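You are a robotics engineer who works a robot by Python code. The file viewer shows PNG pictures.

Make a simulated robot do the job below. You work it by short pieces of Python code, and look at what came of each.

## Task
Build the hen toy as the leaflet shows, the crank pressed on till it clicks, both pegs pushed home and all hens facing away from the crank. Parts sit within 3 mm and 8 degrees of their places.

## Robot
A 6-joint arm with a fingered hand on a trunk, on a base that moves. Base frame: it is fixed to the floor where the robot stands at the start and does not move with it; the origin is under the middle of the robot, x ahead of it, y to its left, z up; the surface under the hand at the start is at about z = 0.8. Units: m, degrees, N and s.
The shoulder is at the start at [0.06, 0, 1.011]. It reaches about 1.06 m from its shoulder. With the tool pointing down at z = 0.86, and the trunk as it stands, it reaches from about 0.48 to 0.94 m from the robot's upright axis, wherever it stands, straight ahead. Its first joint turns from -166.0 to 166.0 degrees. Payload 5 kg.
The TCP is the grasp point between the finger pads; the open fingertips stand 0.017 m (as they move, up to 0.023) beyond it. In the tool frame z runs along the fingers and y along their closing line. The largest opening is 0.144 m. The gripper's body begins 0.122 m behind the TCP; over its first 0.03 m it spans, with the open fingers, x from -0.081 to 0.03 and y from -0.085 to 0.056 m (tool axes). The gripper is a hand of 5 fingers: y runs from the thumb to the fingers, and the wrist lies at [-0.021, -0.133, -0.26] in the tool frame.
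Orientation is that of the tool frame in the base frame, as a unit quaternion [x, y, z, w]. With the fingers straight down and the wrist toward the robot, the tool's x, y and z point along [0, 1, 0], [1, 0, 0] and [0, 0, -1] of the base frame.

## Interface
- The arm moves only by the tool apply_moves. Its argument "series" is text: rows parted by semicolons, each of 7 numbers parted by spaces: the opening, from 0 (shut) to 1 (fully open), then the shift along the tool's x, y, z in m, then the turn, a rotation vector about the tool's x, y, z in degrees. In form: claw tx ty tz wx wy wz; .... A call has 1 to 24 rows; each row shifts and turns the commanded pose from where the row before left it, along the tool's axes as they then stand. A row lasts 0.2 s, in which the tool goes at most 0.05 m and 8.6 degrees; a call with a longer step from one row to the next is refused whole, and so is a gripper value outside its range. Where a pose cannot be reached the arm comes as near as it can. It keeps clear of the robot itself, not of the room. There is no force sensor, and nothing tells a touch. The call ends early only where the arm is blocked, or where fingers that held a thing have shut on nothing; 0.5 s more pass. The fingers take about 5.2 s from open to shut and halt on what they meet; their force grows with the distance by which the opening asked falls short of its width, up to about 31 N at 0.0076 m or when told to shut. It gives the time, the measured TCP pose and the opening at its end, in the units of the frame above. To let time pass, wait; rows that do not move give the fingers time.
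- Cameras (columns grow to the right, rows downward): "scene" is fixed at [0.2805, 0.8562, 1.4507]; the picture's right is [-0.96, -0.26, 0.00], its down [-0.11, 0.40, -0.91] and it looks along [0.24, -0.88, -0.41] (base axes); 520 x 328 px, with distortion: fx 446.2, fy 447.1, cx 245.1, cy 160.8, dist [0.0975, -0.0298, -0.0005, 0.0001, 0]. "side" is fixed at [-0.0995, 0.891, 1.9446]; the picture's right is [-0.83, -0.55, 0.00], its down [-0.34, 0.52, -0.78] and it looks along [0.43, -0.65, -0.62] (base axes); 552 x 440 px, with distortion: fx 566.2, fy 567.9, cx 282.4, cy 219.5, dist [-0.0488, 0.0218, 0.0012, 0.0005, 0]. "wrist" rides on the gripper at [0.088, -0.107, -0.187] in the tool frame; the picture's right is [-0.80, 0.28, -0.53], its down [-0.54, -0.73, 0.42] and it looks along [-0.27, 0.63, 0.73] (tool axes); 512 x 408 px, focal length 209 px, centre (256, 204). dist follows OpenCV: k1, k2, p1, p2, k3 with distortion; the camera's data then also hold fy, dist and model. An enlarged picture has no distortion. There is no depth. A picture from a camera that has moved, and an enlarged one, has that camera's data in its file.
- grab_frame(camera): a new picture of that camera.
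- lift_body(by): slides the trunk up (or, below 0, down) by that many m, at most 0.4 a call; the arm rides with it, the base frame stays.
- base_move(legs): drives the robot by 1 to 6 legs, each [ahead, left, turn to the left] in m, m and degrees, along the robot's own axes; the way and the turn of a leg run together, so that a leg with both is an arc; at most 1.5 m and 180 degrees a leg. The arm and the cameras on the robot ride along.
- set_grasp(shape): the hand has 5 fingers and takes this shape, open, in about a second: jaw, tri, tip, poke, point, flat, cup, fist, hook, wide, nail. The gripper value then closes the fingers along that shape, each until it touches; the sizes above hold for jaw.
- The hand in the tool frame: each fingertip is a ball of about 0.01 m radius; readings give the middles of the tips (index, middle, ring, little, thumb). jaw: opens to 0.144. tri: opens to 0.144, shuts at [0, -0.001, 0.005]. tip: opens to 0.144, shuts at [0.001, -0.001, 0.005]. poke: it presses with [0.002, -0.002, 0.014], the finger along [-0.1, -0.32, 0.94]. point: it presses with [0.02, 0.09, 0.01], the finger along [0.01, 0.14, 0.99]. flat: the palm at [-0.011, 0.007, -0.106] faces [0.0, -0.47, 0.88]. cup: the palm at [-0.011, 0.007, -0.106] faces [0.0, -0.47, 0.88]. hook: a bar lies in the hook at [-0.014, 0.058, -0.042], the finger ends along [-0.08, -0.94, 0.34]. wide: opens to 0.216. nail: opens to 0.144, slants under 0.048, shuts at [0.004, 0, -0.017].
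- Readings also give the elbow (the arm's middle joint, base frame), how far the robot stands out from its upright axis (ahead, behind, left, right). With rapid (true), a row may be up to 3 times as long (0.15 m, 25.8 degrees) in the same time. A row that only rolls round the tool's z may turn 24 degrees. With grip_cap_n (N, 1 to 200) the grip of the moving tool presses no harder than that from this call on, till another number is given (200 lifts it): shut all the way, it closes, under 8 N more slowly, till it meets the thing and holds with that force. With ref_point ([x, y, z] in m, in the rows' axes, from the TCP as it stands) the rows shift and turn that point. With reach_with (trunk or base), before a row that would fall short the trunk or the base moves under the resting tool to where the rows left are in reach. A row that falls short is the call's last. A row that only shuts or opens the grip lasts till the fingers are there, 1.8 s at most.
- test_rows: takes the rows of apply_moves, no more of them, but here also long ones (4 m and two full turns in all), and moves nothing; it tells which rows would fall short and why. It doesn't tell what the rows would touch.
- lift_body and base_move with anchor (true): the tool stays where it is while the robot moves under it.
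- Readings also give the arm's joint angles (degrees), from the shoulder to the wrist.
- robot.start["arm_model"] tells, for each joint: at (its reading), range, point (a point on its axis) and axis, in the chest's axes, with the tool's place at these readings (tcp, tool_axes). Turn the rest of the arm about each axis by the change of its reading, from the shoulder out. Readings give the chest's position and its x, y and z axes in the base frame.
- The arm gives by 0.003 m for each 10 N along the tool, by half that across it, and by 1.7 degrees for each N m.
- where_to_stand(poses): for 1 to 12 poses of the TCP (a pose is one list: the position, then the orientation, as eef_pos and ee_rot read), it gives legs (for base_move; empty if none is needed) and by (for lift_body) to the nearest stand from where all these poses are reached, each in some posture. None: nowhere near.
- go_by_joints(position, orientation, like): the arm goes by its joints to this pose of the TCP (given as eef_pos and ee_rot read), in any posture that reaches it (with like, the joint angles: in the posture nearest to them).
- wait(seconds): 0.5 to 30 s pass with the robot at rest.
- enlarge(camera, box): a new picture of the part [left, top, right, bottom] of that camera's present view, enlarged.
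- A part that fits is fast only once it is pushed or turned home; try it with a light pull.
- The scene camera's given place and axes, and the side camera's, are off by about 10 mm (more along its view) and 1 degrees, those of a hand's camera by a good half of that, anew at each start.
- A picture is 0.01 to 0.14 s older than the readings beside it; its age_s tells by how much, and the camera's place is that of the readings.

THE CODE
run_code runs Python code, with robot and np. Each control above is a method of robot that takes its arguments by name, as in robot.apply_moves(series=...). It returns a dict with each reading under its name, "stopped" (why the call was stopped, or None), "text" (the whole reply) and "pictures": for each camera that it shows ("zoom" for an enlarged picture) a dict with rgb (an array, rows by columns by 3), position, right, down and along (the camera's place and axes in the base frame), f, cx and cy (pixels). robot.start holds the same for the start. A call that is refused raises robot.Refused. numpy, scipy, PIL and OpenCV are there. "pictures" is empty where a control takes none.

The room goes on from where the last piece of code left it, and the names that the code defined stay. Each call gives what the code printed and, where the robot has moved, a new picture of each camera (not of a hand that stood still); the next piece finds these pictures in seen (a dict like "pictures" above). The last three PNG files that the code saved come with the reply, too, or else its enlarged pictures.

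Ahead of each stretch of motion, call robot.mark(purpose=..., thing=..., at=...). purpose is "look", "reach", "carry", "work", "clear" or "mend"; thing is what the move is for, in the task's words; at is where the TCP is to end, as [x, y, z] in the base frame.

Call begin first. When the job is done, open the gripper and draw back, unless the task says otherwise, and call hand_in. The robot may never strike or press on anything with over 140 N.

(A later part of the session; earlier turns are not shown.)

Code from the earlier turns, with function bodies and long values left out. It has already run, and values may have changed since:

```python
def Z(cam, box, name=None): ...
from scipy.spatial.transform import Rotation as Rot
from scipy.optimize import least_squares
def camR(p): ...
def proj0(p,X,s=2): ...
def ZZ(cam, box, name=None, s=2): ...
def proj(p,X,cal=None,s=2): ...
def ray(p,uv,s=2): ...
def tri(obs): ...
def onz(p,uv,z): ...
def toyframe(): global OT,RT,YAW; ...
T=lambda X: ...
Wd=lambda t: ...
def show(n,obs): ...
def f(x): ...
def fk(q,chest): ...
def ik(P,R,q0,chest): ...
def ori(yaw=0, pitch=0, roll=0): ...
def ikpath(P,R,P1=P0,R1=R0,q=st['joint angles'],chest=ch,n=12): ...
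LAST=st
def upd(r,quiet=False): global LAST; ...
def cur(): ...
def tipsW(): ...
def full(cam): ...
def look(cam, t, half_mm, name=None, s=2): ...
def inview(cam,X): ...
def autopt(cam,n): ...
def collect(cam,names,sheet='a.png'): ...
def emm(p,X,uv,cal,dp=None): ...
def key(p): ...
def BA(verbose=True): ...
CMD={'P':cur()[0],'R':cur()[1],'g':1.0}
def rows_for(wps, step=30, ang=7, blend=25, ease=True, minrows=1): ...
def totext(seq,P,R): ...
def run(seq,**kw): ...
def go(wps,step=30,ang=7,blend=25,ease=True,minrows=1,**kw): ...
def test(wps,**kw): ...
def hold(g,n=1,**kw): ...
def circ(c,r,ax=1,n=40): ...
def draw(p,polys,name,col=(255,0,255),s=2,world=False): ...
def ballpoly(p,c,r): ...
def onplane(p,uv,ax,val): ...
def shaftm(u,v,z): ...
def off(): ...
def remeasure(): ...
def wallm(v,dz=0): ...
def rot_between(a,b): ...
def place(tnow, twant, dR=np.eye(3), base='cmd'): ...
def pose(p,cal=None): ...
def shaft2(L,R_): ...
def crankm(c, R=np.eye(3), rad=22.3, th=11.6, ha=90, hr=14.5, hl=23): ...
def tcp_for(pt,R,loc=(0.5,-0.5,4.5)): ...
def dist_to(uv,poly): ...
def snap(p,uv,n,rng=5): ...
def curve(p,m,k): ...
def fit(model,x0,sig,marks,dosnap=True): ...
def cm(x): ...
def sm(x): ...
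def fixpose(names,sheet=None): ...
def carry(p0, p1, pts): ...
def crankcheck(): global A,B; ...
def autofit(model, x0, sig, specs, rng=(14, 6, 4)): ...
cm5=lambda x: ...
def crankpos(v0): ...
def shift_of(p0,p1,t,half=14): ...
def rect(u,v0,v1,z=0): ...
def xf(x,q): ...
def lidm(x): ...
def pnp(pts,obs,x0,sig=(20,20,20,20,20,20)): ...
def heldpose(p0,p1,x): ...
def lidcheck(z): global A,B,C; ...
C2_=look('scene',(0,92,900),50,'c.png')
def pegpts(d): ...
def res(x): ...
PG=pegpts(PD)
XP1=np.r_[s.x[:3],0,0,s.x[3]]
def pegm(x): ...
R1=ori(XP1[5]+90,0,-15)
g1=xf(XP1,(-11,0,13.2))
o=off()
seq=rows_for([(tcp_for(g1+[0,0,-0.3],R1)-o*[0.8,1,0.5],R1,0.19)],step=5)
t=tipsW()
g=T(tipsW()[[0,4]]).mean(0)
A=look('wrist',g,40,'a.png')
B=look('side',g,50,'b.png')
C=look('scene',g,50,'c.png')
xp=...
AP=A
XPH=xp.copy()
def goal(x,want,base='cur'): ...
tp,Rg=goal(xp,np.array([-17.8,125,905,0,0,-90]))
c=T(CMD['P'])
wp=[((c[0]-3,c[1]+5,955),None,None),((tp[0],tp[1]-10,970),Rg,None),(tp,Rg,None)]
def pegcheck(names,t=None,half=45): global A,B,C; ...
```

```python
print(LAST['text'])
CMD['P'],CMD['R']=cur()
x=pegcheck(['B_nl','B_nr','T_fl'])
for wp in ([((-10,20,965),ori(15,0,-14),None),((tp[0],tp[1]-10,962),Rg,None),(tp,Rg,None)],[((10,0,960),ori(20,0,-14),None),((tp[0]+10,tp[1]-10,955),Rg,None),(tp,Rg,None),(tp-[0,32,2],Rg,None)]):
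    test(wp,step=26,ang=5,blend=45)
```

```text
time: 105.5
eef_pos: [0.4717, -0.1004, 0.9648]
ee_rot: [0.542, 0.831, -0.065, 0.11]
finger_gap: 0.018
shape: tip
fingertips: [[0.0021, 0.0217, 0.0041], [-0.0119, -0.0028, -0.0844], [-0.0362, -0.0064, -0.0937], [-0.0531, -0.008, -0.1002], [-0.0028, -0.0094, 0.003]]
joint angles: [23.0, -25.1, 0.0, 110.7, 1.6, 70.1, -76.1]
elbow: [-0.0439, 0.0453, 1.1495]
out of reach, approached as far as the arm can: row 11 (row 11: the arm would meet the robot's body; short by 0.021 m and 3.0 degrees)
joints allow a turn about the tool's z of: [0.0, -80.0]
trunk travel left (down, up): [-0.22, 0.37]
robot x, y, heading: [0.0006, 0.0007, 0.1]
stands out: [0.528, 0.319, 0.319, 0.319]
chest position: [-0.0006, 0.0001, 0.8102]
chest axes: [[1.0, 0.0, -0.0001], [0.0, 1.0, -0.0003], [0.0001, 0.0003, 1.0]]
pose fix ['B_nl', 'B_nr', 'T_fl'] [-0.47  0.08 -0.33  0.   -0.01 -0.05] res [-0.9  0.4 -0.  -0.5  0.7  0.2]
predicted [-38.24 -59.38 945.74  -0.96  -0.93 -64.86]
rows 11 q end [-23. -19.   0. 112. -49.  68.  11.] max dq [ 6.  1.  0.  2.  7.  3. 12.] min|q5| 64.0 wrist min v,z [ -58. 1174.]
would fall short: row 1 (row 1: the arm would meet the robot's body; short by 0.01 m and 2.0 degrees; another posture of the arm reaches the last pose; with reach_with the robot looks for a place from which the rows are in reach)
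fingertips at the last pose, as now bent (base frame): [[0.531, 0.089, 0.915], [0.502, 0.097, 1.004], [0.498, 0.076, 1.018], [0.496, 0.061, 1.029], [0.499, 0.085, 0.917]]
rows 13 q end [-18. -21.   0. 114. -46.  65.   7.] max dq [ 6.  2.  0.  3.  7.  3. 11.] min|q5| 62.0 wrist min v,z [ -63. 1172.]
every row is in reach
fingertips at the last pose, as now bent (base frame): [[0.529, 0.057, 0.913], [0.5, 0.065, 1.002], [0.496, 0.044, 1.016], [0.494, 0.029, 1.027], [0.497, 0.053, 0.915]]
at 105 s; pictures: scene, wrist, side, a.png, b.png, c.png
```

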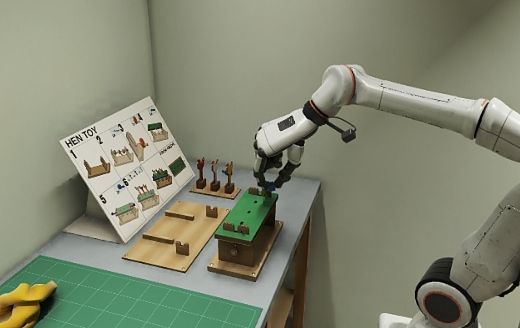

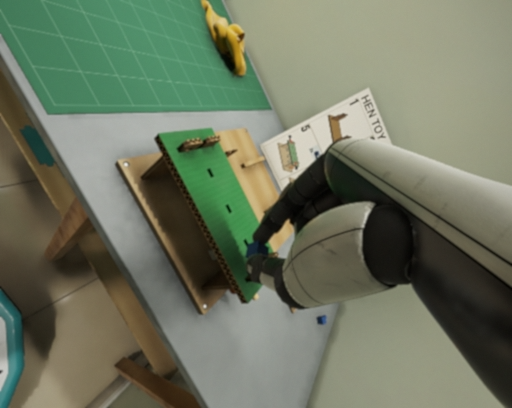

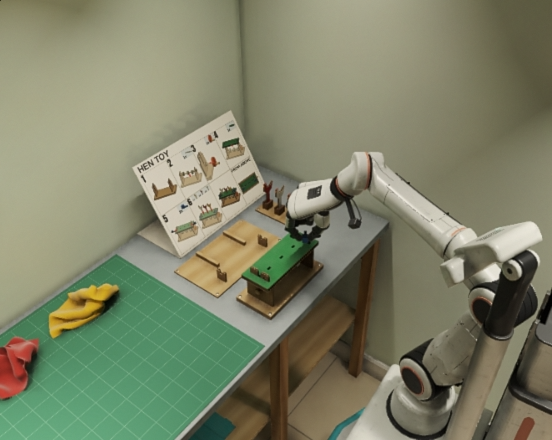

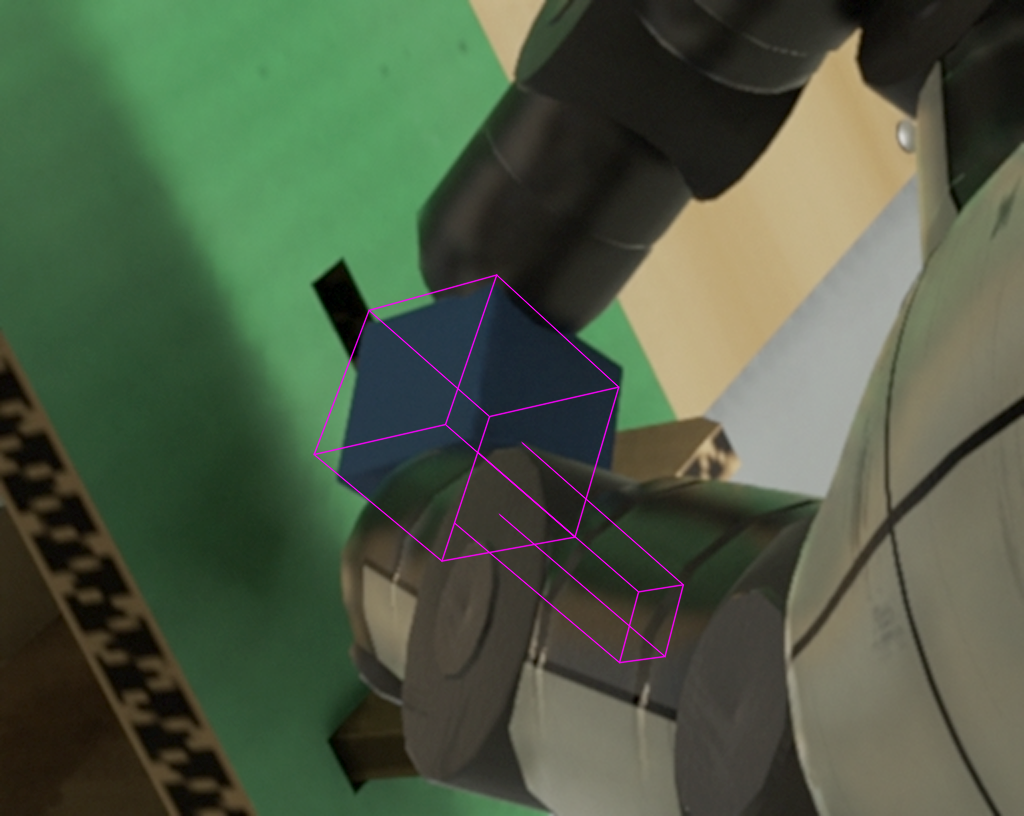

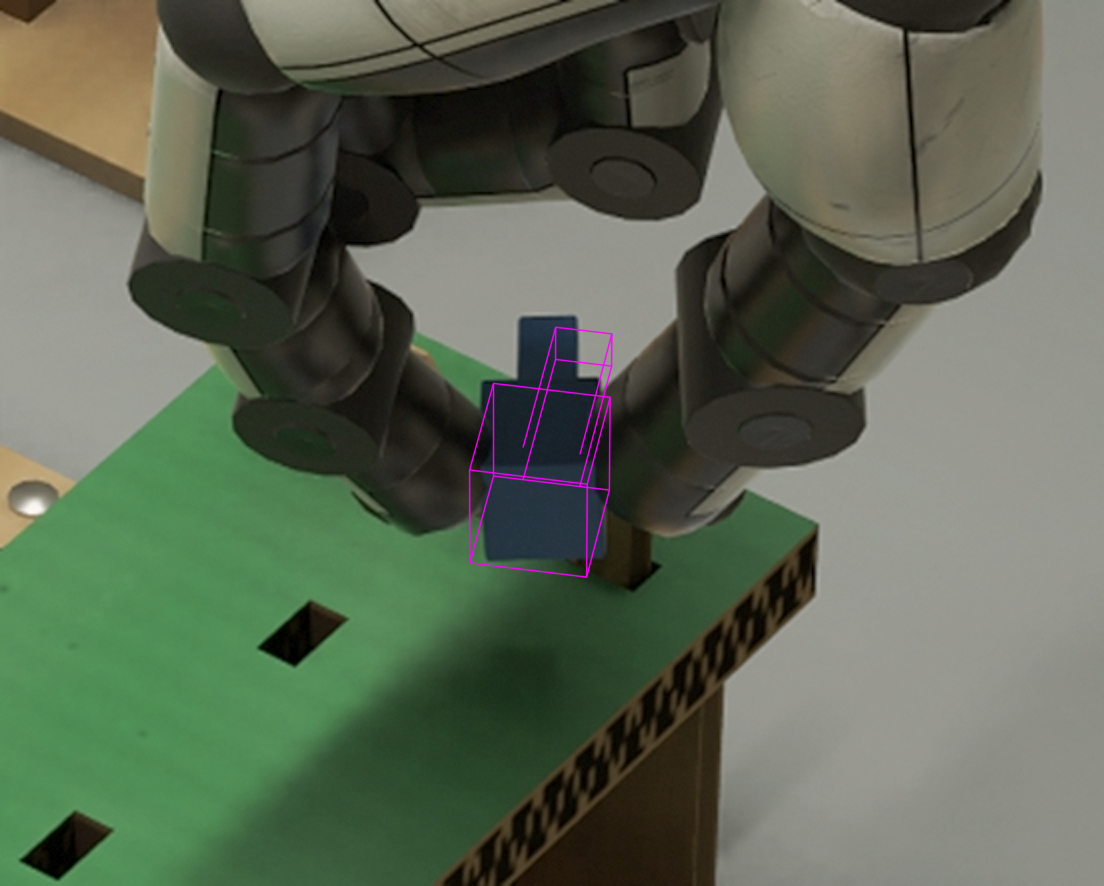

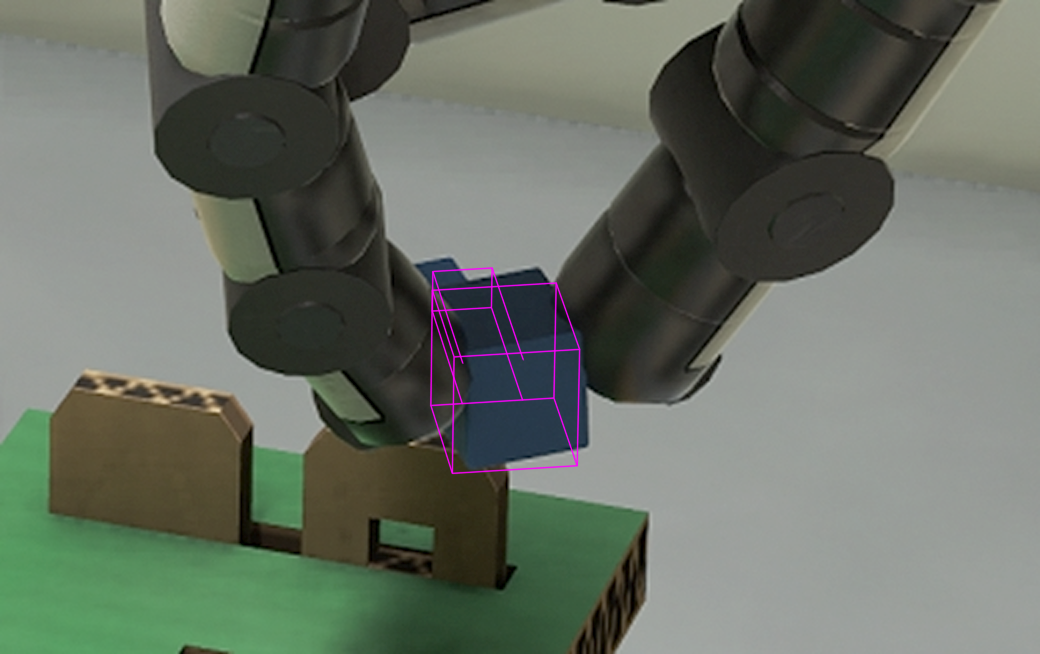

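```python
xp=pnp(PG,[(A,dict(a=(499,279),d=(622,368),A=(366,323),B=(336,481))),(B,dict(a=(482,467),b=(603,465),c=(600,378),d=(482,381),A=(487,561),B=(606,557),l=(519,317),r=(577,316))),(C,dict(b=(583,331),c=(541,267),A=(466,471),B=(589,445),r=(454,258)))],x)
AP=A;XPH=xp.copy()
tp,Rg=goal(xp,np.array([-18.1,131,909,0,0,-90])); print(tp)
def ok(wp,**kw):
    seq=rows_for(wp,**kw); sub=seq if len(seq)<=24 else [seq[int(i)] for i in np.linspace(0,len(seq)-1,24)]
    t=robot.test_rows(series=totext(sub,CMD['P'],CMD['R']))['text']; print(t.split('\n')[0]); return t.startswith('every row')
wp=[((12,0,962),ori(20,0,-14),None),((tp[0]+12,tp[1]-5,962),Rg,None),(tp,Rg,None)]
test(wp+[(tp-[0,38,6],Rg,None)],step=24,ang=5,blend=30)
print(np.round([T(s[0]) for s in rows_for(wp,step=24,ang=5,blend=30)]))
```

```text
pose [-37.24 -59.56 947.03  -3.83  -0.61 -56.07] sd [0.09 0.09 0.1  0.31 0.22 0.18] 
res [2.5 3.5 0.9 0.6 4.1 5.7 0.2 0.8 2.9 4.  2.  1.7 2.8 1.2 4.8 0.1 1. ]
[-25.4969 144.9519 926.4631]
rows 14 q end [-22. -20.   0. 114. -56.  70.  20.] max dq [ 6.  2.  0.  3.  9.  5. 13.] min|q5| 62.0 wrist min v,z [ -63. 1167.]
every row is in reach
fingertips at the last pose, as now bent (base frame): [[0.528, 0.055, 0.915], [0.498, 0.067, 1.002], [0.49, 0.047, 1.016], [0.485, 0.033, 1.027], [0.496, 0.056, 0.915]]
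[[-41. -43. 964.]
 [-24. -29. 964.]
 [ -7. -15. 963.]
 [  4.   2. 962.]
 [  8.  21. 962.]
 [  4.  43. 962.]
 [  0.  65. 962.]
 [ -4.  87. 962.]
 [ -8. 109. 962.]
 [-12. 130. 961.]
 [-18. 141. 949.]
 [-23. 144. 934.]
 [-25. 145. 926.]]
at 105 s; pictures: scene, wrist, side
```

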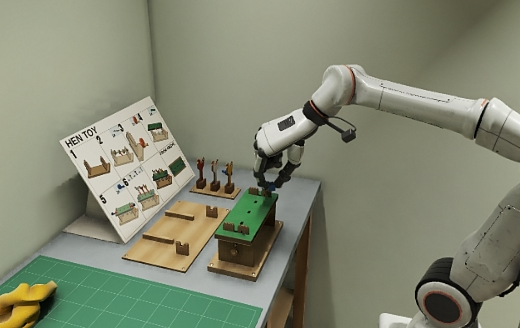

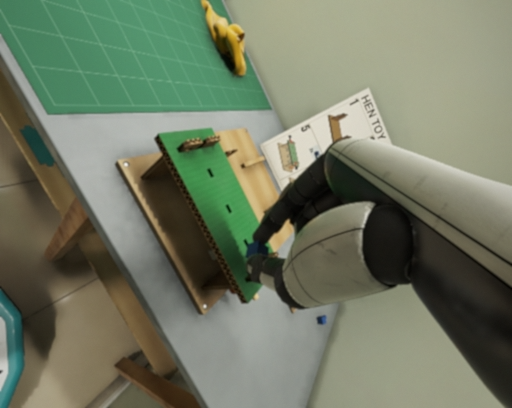

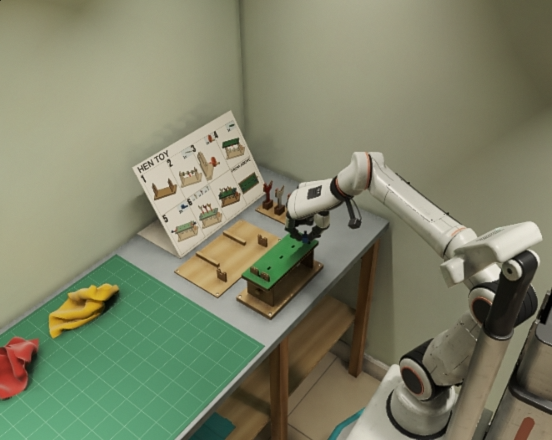

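```python
go(wp,step=20,ang=4,blend=30,grip_cap_n=8)
x=pegcheck(['B_nl','B_nr','T_nl','T_fl'],(-18,120,910))
```

```text
t 109.0 stopped None TCP [-26.  147.9 925.5] ypr [ -6.1   4.6 -13.2] gap 0.0153 q [-27.8, -17.4, 0.0, 111.2, -58.7, 73.7, 23.9] chest 0.8102
  tips [[1.2, 23.8, 6.0], [-12.5, -5.1, -79.2], [-35.8, -7.0, -88.9], [-51.9, -8.7, -97.4], [-2.0, -11.6, 4.4]]
  off cmd [-0.5  3.  -1. ] [-0.26  0.5  -0.27]
pose fix ['B_nl', 'B_nr', 'T_nl', 'T_fl'] [ 0.72  0.36  0.27  0.03 -0.14  0.  ] res [ 0.3 -1.4 -0.1  0.7 -0.1  0.6 -0.1 -0.6]
predicted [-18.97 133.44 909.32   0.11   0.54 -89.7 ]
at 109 s; pictures: scene, wrist, side, a.png, b.png, c.png
```

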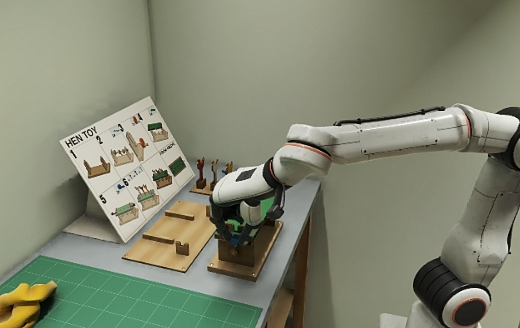

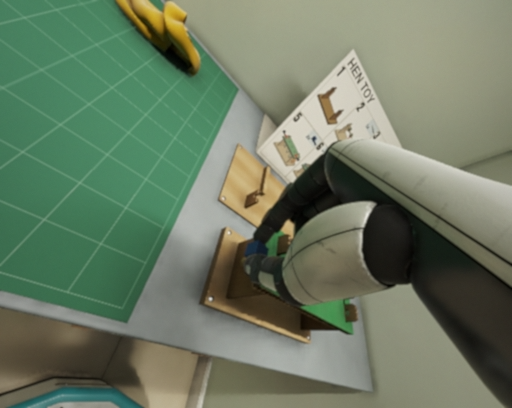

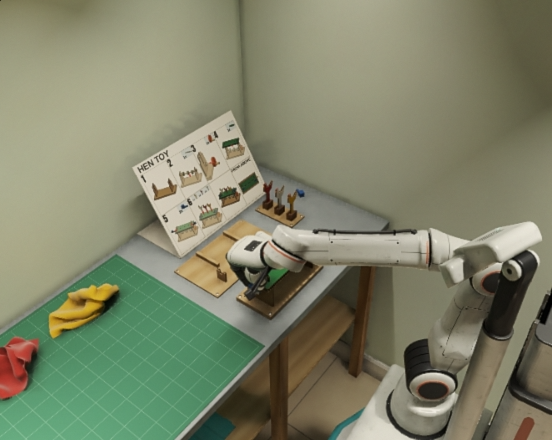

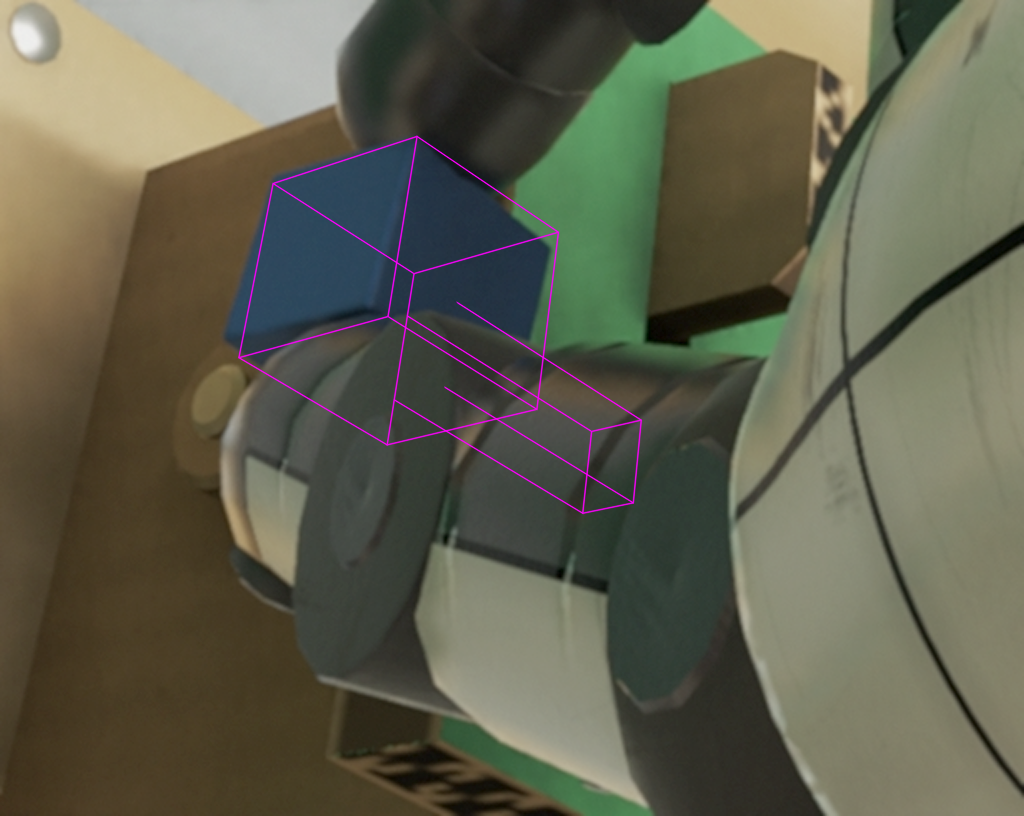

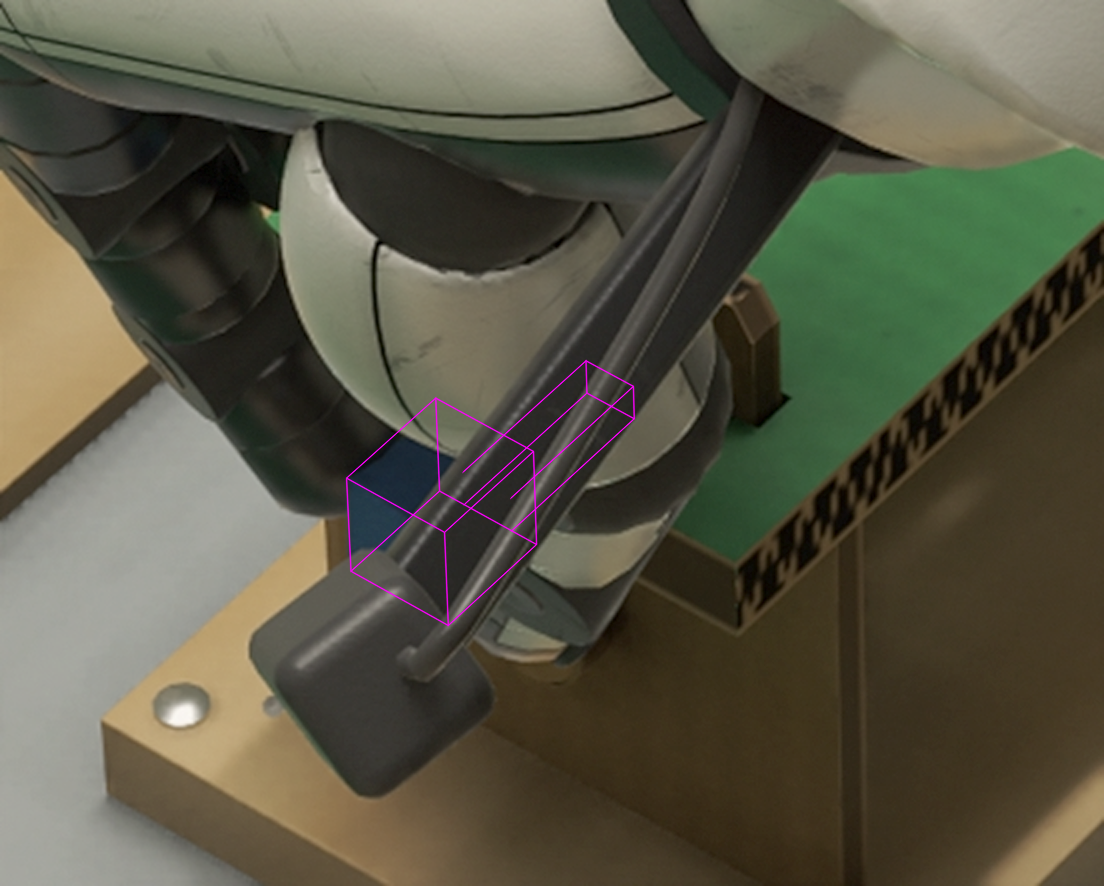

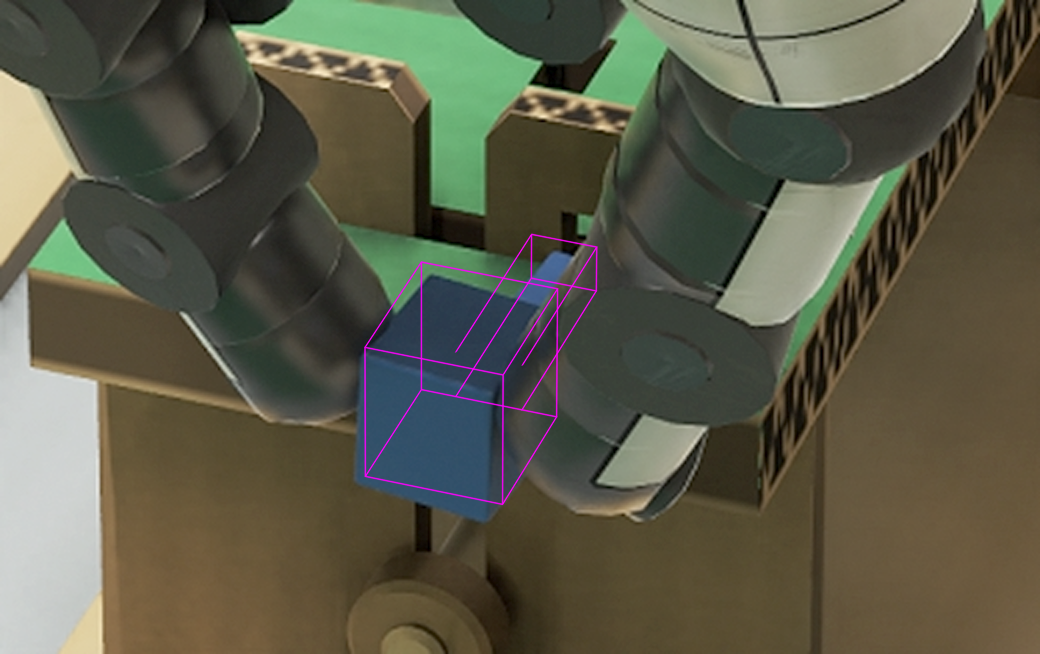

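```python
def edgefit(pts,x0,specs,rng=(8,5,4),sig=(5,5,5,5,5,5),verbose=True):
    # specs: (picture, [(corner, corner, from, to)])
    x=np.array(x0,float); x0=x.copy()
    for rg in rng:
        M=[]
        for p,es in specs:
            for e in es:
                a,b=np.array(pts[e[0]],float),np.array(pts[e[1]],float); f0,f1=e[2:] if len(e)>2 else (.15,.85)
                ua,ub=proj(p,Wd(xf(x,[a,b]))); d=ub-ua; n=np.array([-d[1],d[0]])/np.linalg.norm(d)
                M.append((p,a,b,[snap(p,ua+f*d,n,rg) for f in np.linspace(f0,f1,4)],e[:2]))
        def res(x):
            r=[]
            for p,a,b,us,_ in M:
                ua,ub=proj(p,Wd(xf(x,[a,b]))); d=ub-ua; n=np.array([-d[1],d[0]])/np.linalg.norm(d); r+=[(u-ua)@n/(2 if p['cam']=='wrist' else 1) for u in us]
            return np.r_[r,(x-x0)/sig]
        s=least_squares(res,x,loss='soft_l1'); x=s.x
    print('edge pose',np.round(x,2),'sd',np.round(2*np.sqrt(np.diag(np.linalg.inv(s.jac.T@s.jac))),2))
    if verbose: print({m[0]['cam'][:2]+':'+''.join(m[4]):round(float(v),1) for m,v in zip(M,s.fun[:-6].reshape(-1,4).mean(1))})
    return x
xp=pnp(PG,[(A,dict(a=(416,138),d=(551,249),A=(270,177),B=(224,339))),(C,dict(a=(365,349),b=(501,391),d=(429,273),A=(353,480),B=(487,523),l=(553,251)))],x)
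SP=lambda:[(A,['AB',('A','a',.1,.45),('a','d',.72,.92),('d','c',.1,.45),('a','b',.15,.8)]),(C,['AB',('A','a',.1,.35),'ab',('a','d',.55,.9),('d','c',.1,.6),('B','b',.1,.5),('m','l',.75,.95),('l','r',.1,.25)])]
xp=edgefit(PG,xp,SP()); print('tip centre',xf(xp,(25,0,2.9)))
HP={'a':(4.6,0,4),'b':(-4.6,0,4),'c':(-4.6,0,-4),'d':(4.6,0,-4)}
CH=C2_
xh=edgefit(HP,[-18,94.5,905.4,0,0,0],[(CH,['ab','bc','da'])],sig=(3,.01,3,.01,.01,.01))
draw(A,pegm(xp),'a.png');draw(C,pegm(xp),'b.png');draw(CH,[xf(xh,[HP[k] for k in 'abcda'])],'c.png')
```

```text
pose [-18.87 133.3  907.41   2.79   1.38 -94.46] sd [0.19 0.39 0.31 0.49 0.28 0.28] 
res [0.7 0.3 3.3 3.8 3.7 5.9 2.9 2.1 3.5 1.4]
edge pose [-18.56 132.71 906.95   3.69   0.78 -94.89] sd [0.22 0.41 0.36 1.02 0.33 0.27]
{'wr:AB': 0.1, 'wr:Aa': -0.5, 'wr:ad': -1.6, 'wr:dc': -0.0, 'wr:ab': -2.0, 'sc:AB': 2.8, 'sc:Aa': -0.2, 'sc:ab': -1.3, 'sc:ad': 0.9, 'sc:dc': 2.1, 'sc:Bb': 0.2, 'sc:ml': 0.1, 'sc:lr': -0.8}
tip centre [-20.8778 107.7838 909.5019]
edge pose [-18.04  94.5  905.23   0.     0.    -0.  ] sd [0.21 0.02 0.15 0.02 0.02 0.02]
{'sc:ab': 0.0, 'sc:bc': 1.5, 'sc:da': 2.0}
at 109 s; pictures: a.png, b.png, c.png
```

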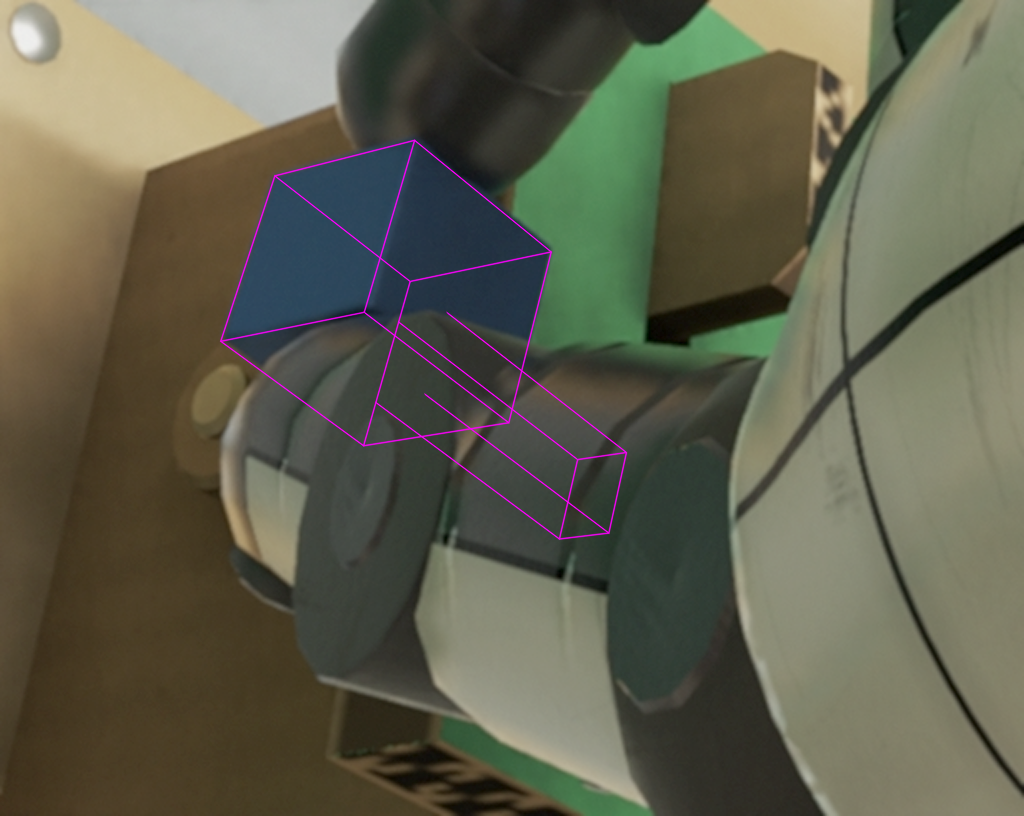

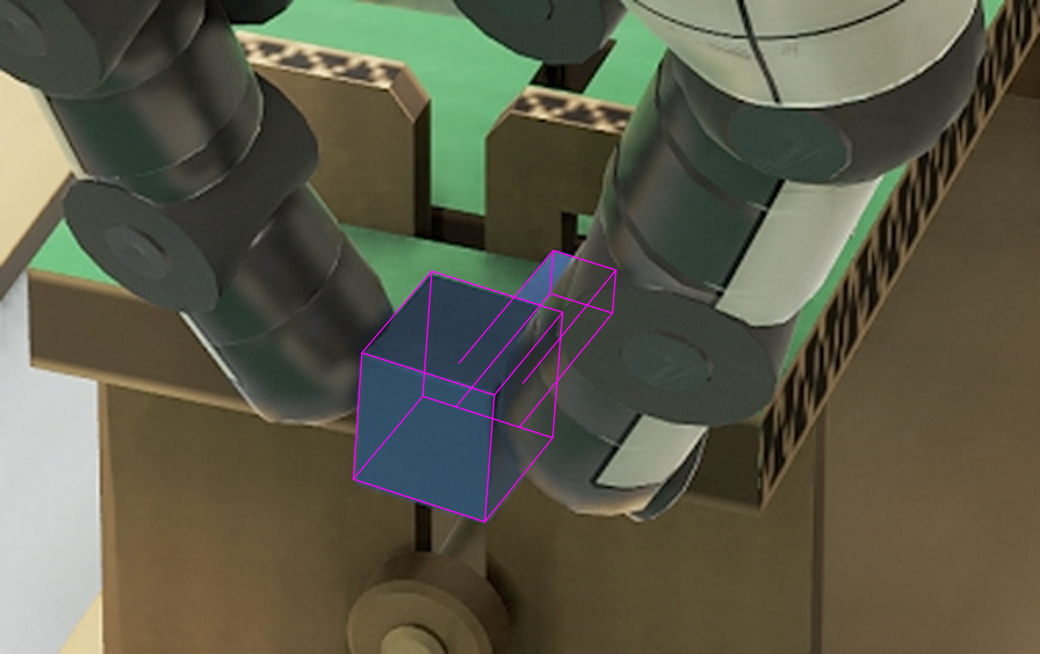

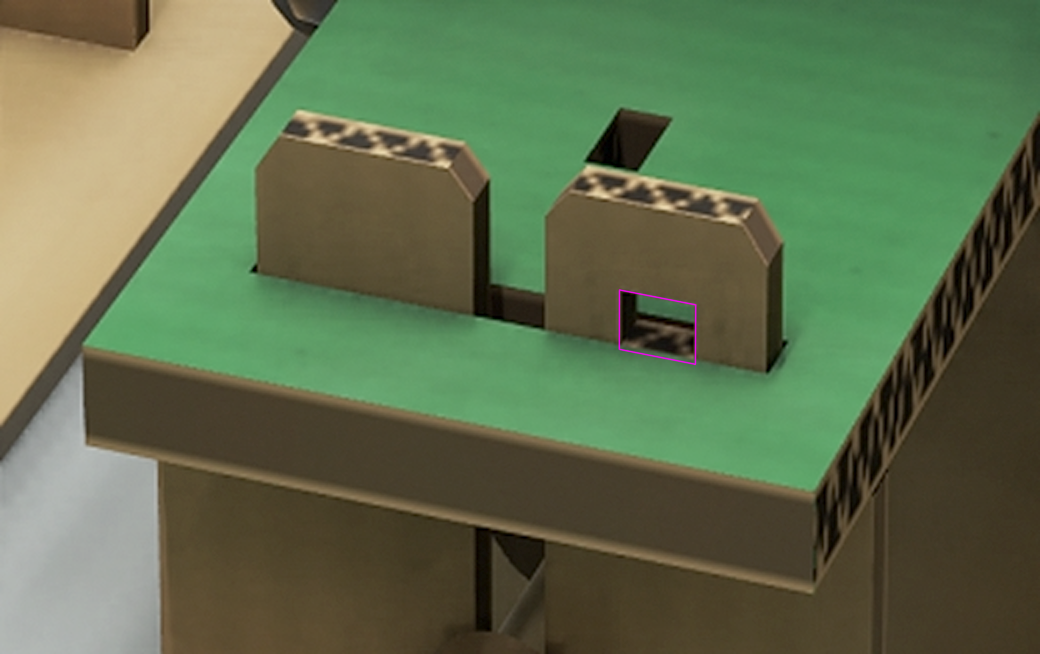

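```python
AP=A;XPH=xp.copy()
tp,Rg=goal(xp,np.array([-18.05,121.8,902.8,0,0,-90]),'cmd')
wp=[(tp,Rg,None)]
if ok(wp+[(tp-[0,30,0],Rg,None)],step=3,ang=1.5):
    go(wp,step=3,ang=1.5)
    x=pegcheck(['B_nl','B_nr','B_fl','T_nl','T_fl'],(-18,112,908))
    xp=edgefit(PG,x,SP()); print('tip centre',xf(xp,(25,0,2.9)))
    draw(A,pegm(xp),'a.png');draw(B,pegm(xp),'b.png');draw(C,pegm(xp),'c.png')
```

```text
every row is in reach
t 110.8 stopped None TCP [-23.8 135.5 921.2] ypr [ -1.4   1.1 -14.4] gap 0.0157 q [-23.9, -17.2, 0.0, 110.6, -52.4, 71.5, 14.0] chest 0.8102
  tips [[0.5, 22.9, 5.4], [-12.4, -4.6, -77.4], [-36.0, -8.2, -87.6], [-52.1, -9.7, -95.0], [-2.0, -10.5, 4.0]]
  off cmd [ 0.9  1.8 -1.4] [-0.44  0.08 -0.02]
pose fix ['B_nl', 'B_nr', 'B_fl', 'T_nl', 'T_fl'] [ 0.56 -0.76  0.48 -0.07 -0.07 -0.11] res [ 1.  -0.8 -0.3  0.6 -0.2  0.1  0.4  0.2 -0.3 -0.3]
predicted [-17.01 121.28 902.1    0.22  -0.32 -90.17]
edge pose [-16.96 121.15 902.88  -0.06  -0.59 -89.83] sd [0.2  0.38 0.31 0.92 0.35 0.27]
{'wr:AB': 0.8, 'wr:Aa': 0.3, 'wr:ad': 0.0, 'wr:dc': 1.0, 'wr:ab': -1.7, 'sc:AB': 1.7, 'sc:Aa': 0.4, 'sc:ab': -2.2, 'sc:ad': 0.4, 'sc:dc': 0.7, 'sc:Bb': -0.9, 'sc:ml': -0.2, 'sc:lr': -0.7}
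tip centre [-16.88    96.1815 906.037 ]
at 111 s; pictures: scene, wrist, side, a.png, b.png, c.png
```

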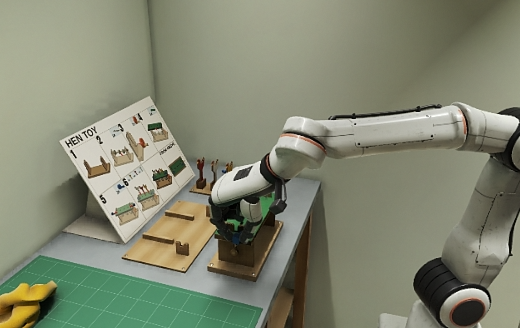

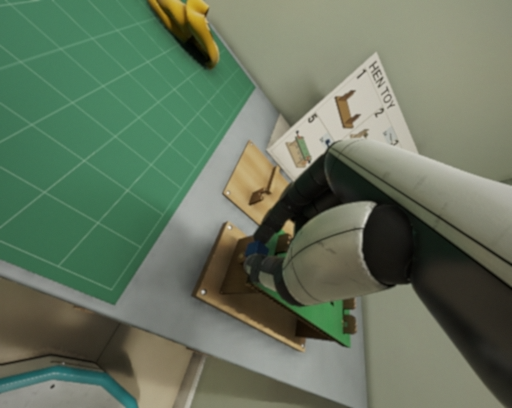

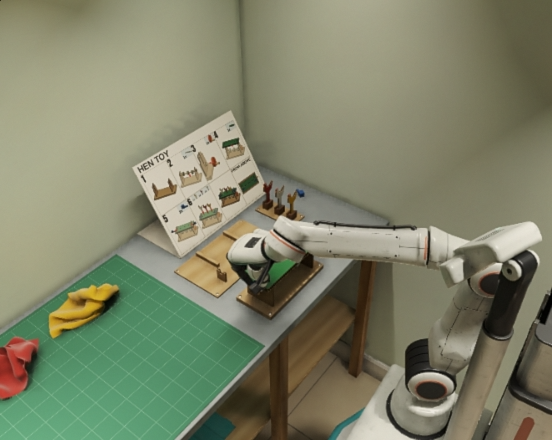

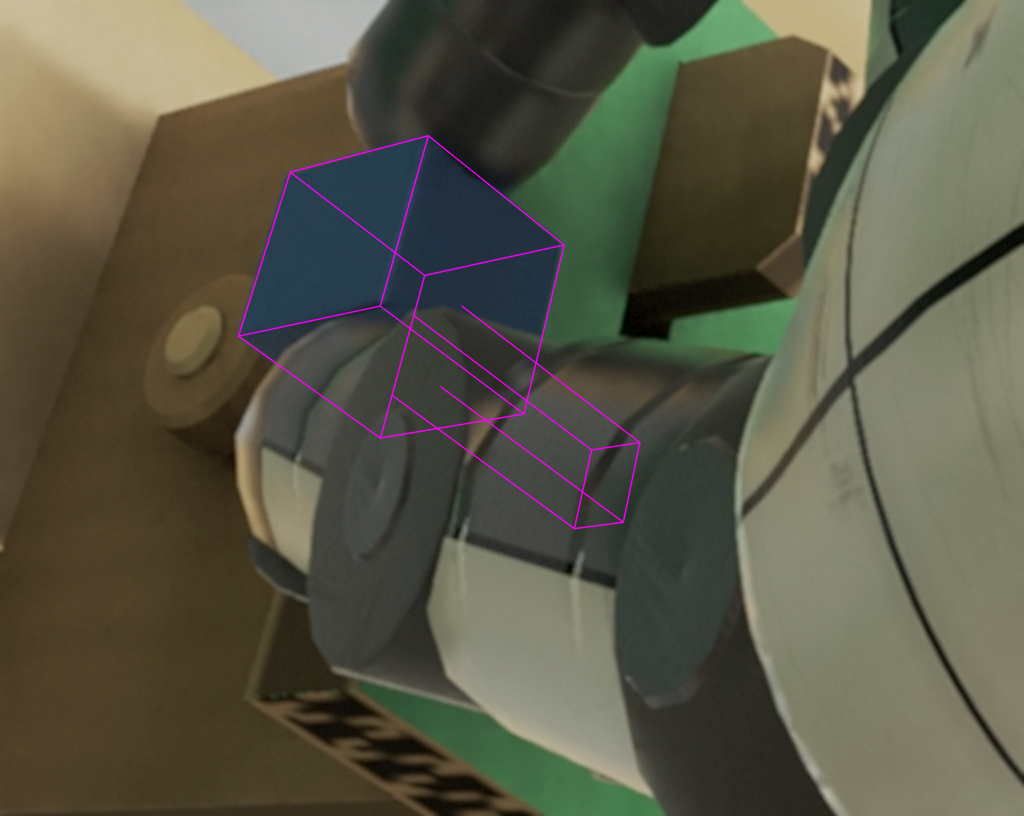

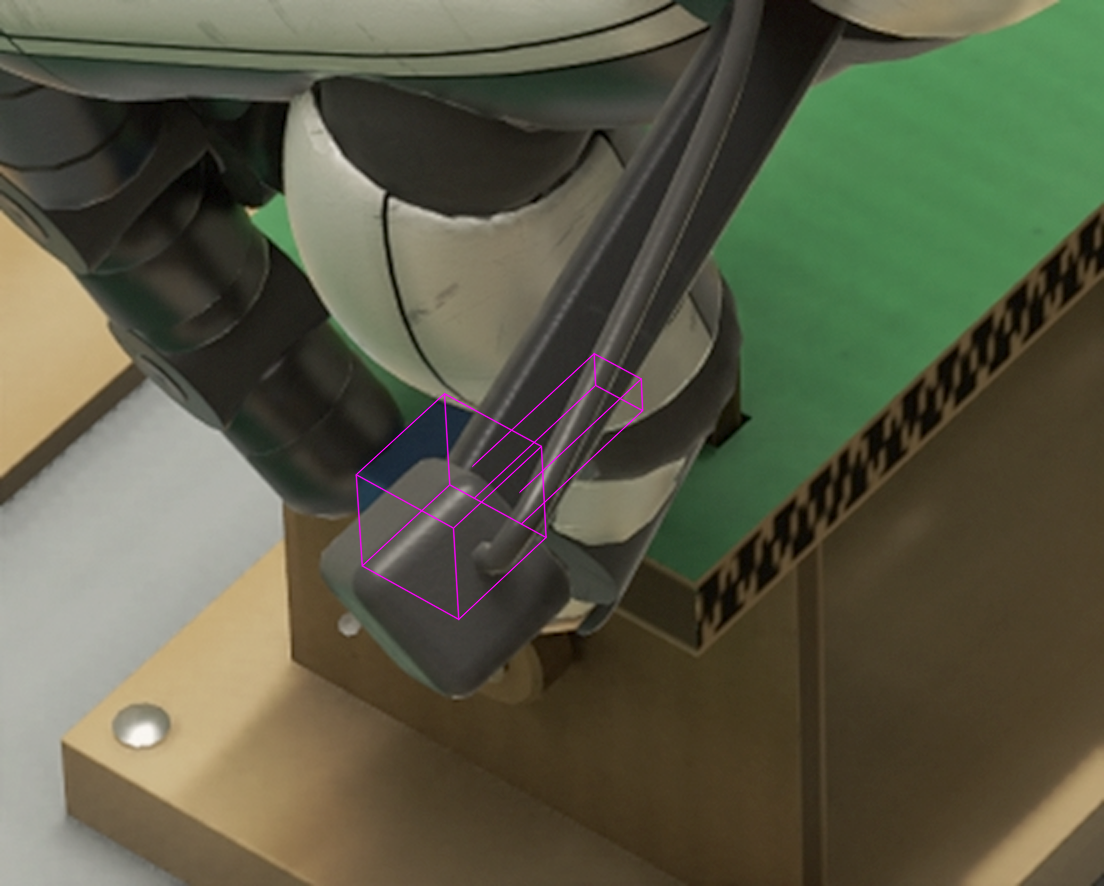

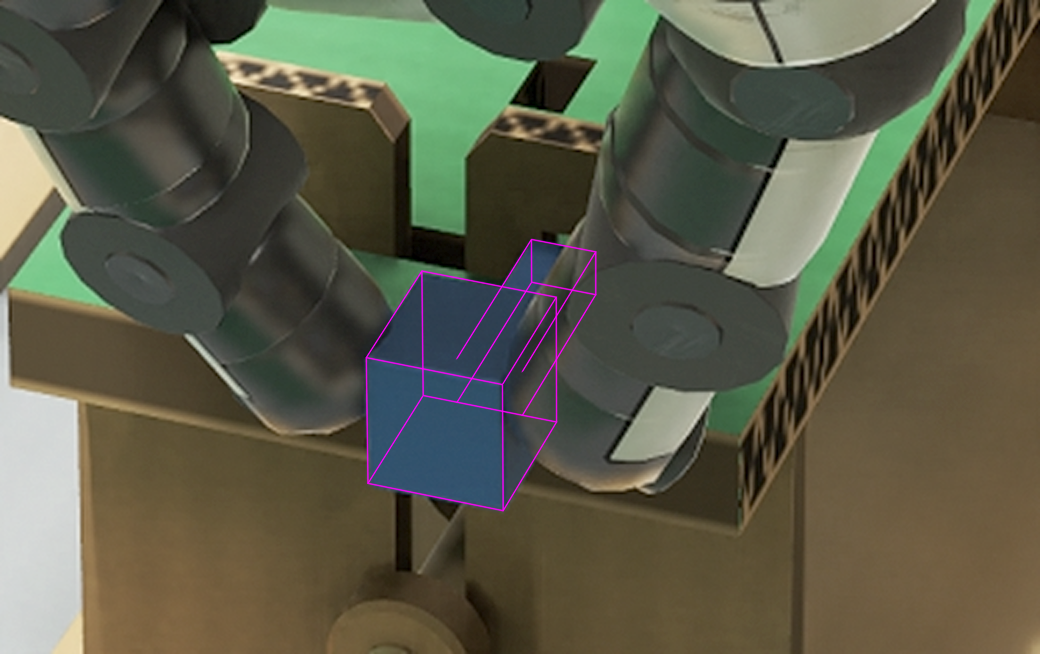

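```python
AP=A;XPH=xp.copy(); c=T(CMD['P'])
robot.mark(purpose='work',thing='first peg',at=Wd(c+[-1.2,-27,-0.5]).tolist())
seq=[(Wd(c+d),CMD['R'],0) for d in ([-1.2,0,-0.5],[-1.2,-0.5,-0.5],[-1.2,-2,-0.5],[-1.2,-4,-0.5],[-1.2,-6,-0.5])]
run(seq)
x=pegcheck(['B_nl','B_nr','B_fl','T_nl','T_fl'],(-18,108,908))
xp=edgefit(PG,x,SP()); print('tip centre',xf(xp,(25,0,2.9)))
```

```text
t 112.1 stopped None TCP [-25.5 130.2 920.5] ypr [ -1.3   1.2 -14.3] gap 0.0157 q [-23.1, -17.8, 0.0, 111.2, -51.9, 71.0, 13.5] chest 0.8102
  tips [[0.5, 22.9, 5.4], [-12.4, -4.6, -77.4], [-36.0, -8.2, -87.6], [-52.1, -9.7, -95.0], [-2.0, -10.5, 4.0]]
  off cmd [ 0.4  2.6 -1.6] [-0.52  0.17 -0.1 ]
pose fix ['B_nl', 'B_nr', 'B_fl', 'T_nl', 'T_fl'] [ 1.13 -0.2  -0.81  0.06 -0.04 -0.07] res [ 0.7 -1.1 -0.2  0.1 -0.9  0.3  0.   0.4  0.2 -0. ]
predicted [-18.45 115.26 902.47  -0.09  -0.48 -89.85]
edge pose [-17.92 114.64 901.31   0.01  -0.2  -89.23] sd [0.22 0.41 0.35 0.96 0.38 0.34]
{'wr:AB': 0.2, 'wr:Aa': -0.8, 'wr:ad': -2.2, 'wr:dc': -1.2, 'wr:ab': -1.8, 'sc:AB': 2.8, 'sc:Aa': 0.1, 'sc:ab': 0.8, 'sc:ad': 0.5, 'sc:dc': -1.3, 'sc:Bb': 0.3, 'sc:ml': 0.8, 'sc:lr': 0.2}
tip centre [-17.5876  89.6502 904.291 ]
at 112 s; pictures: scene, wrist, side, a.png, b.png, c.png
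```

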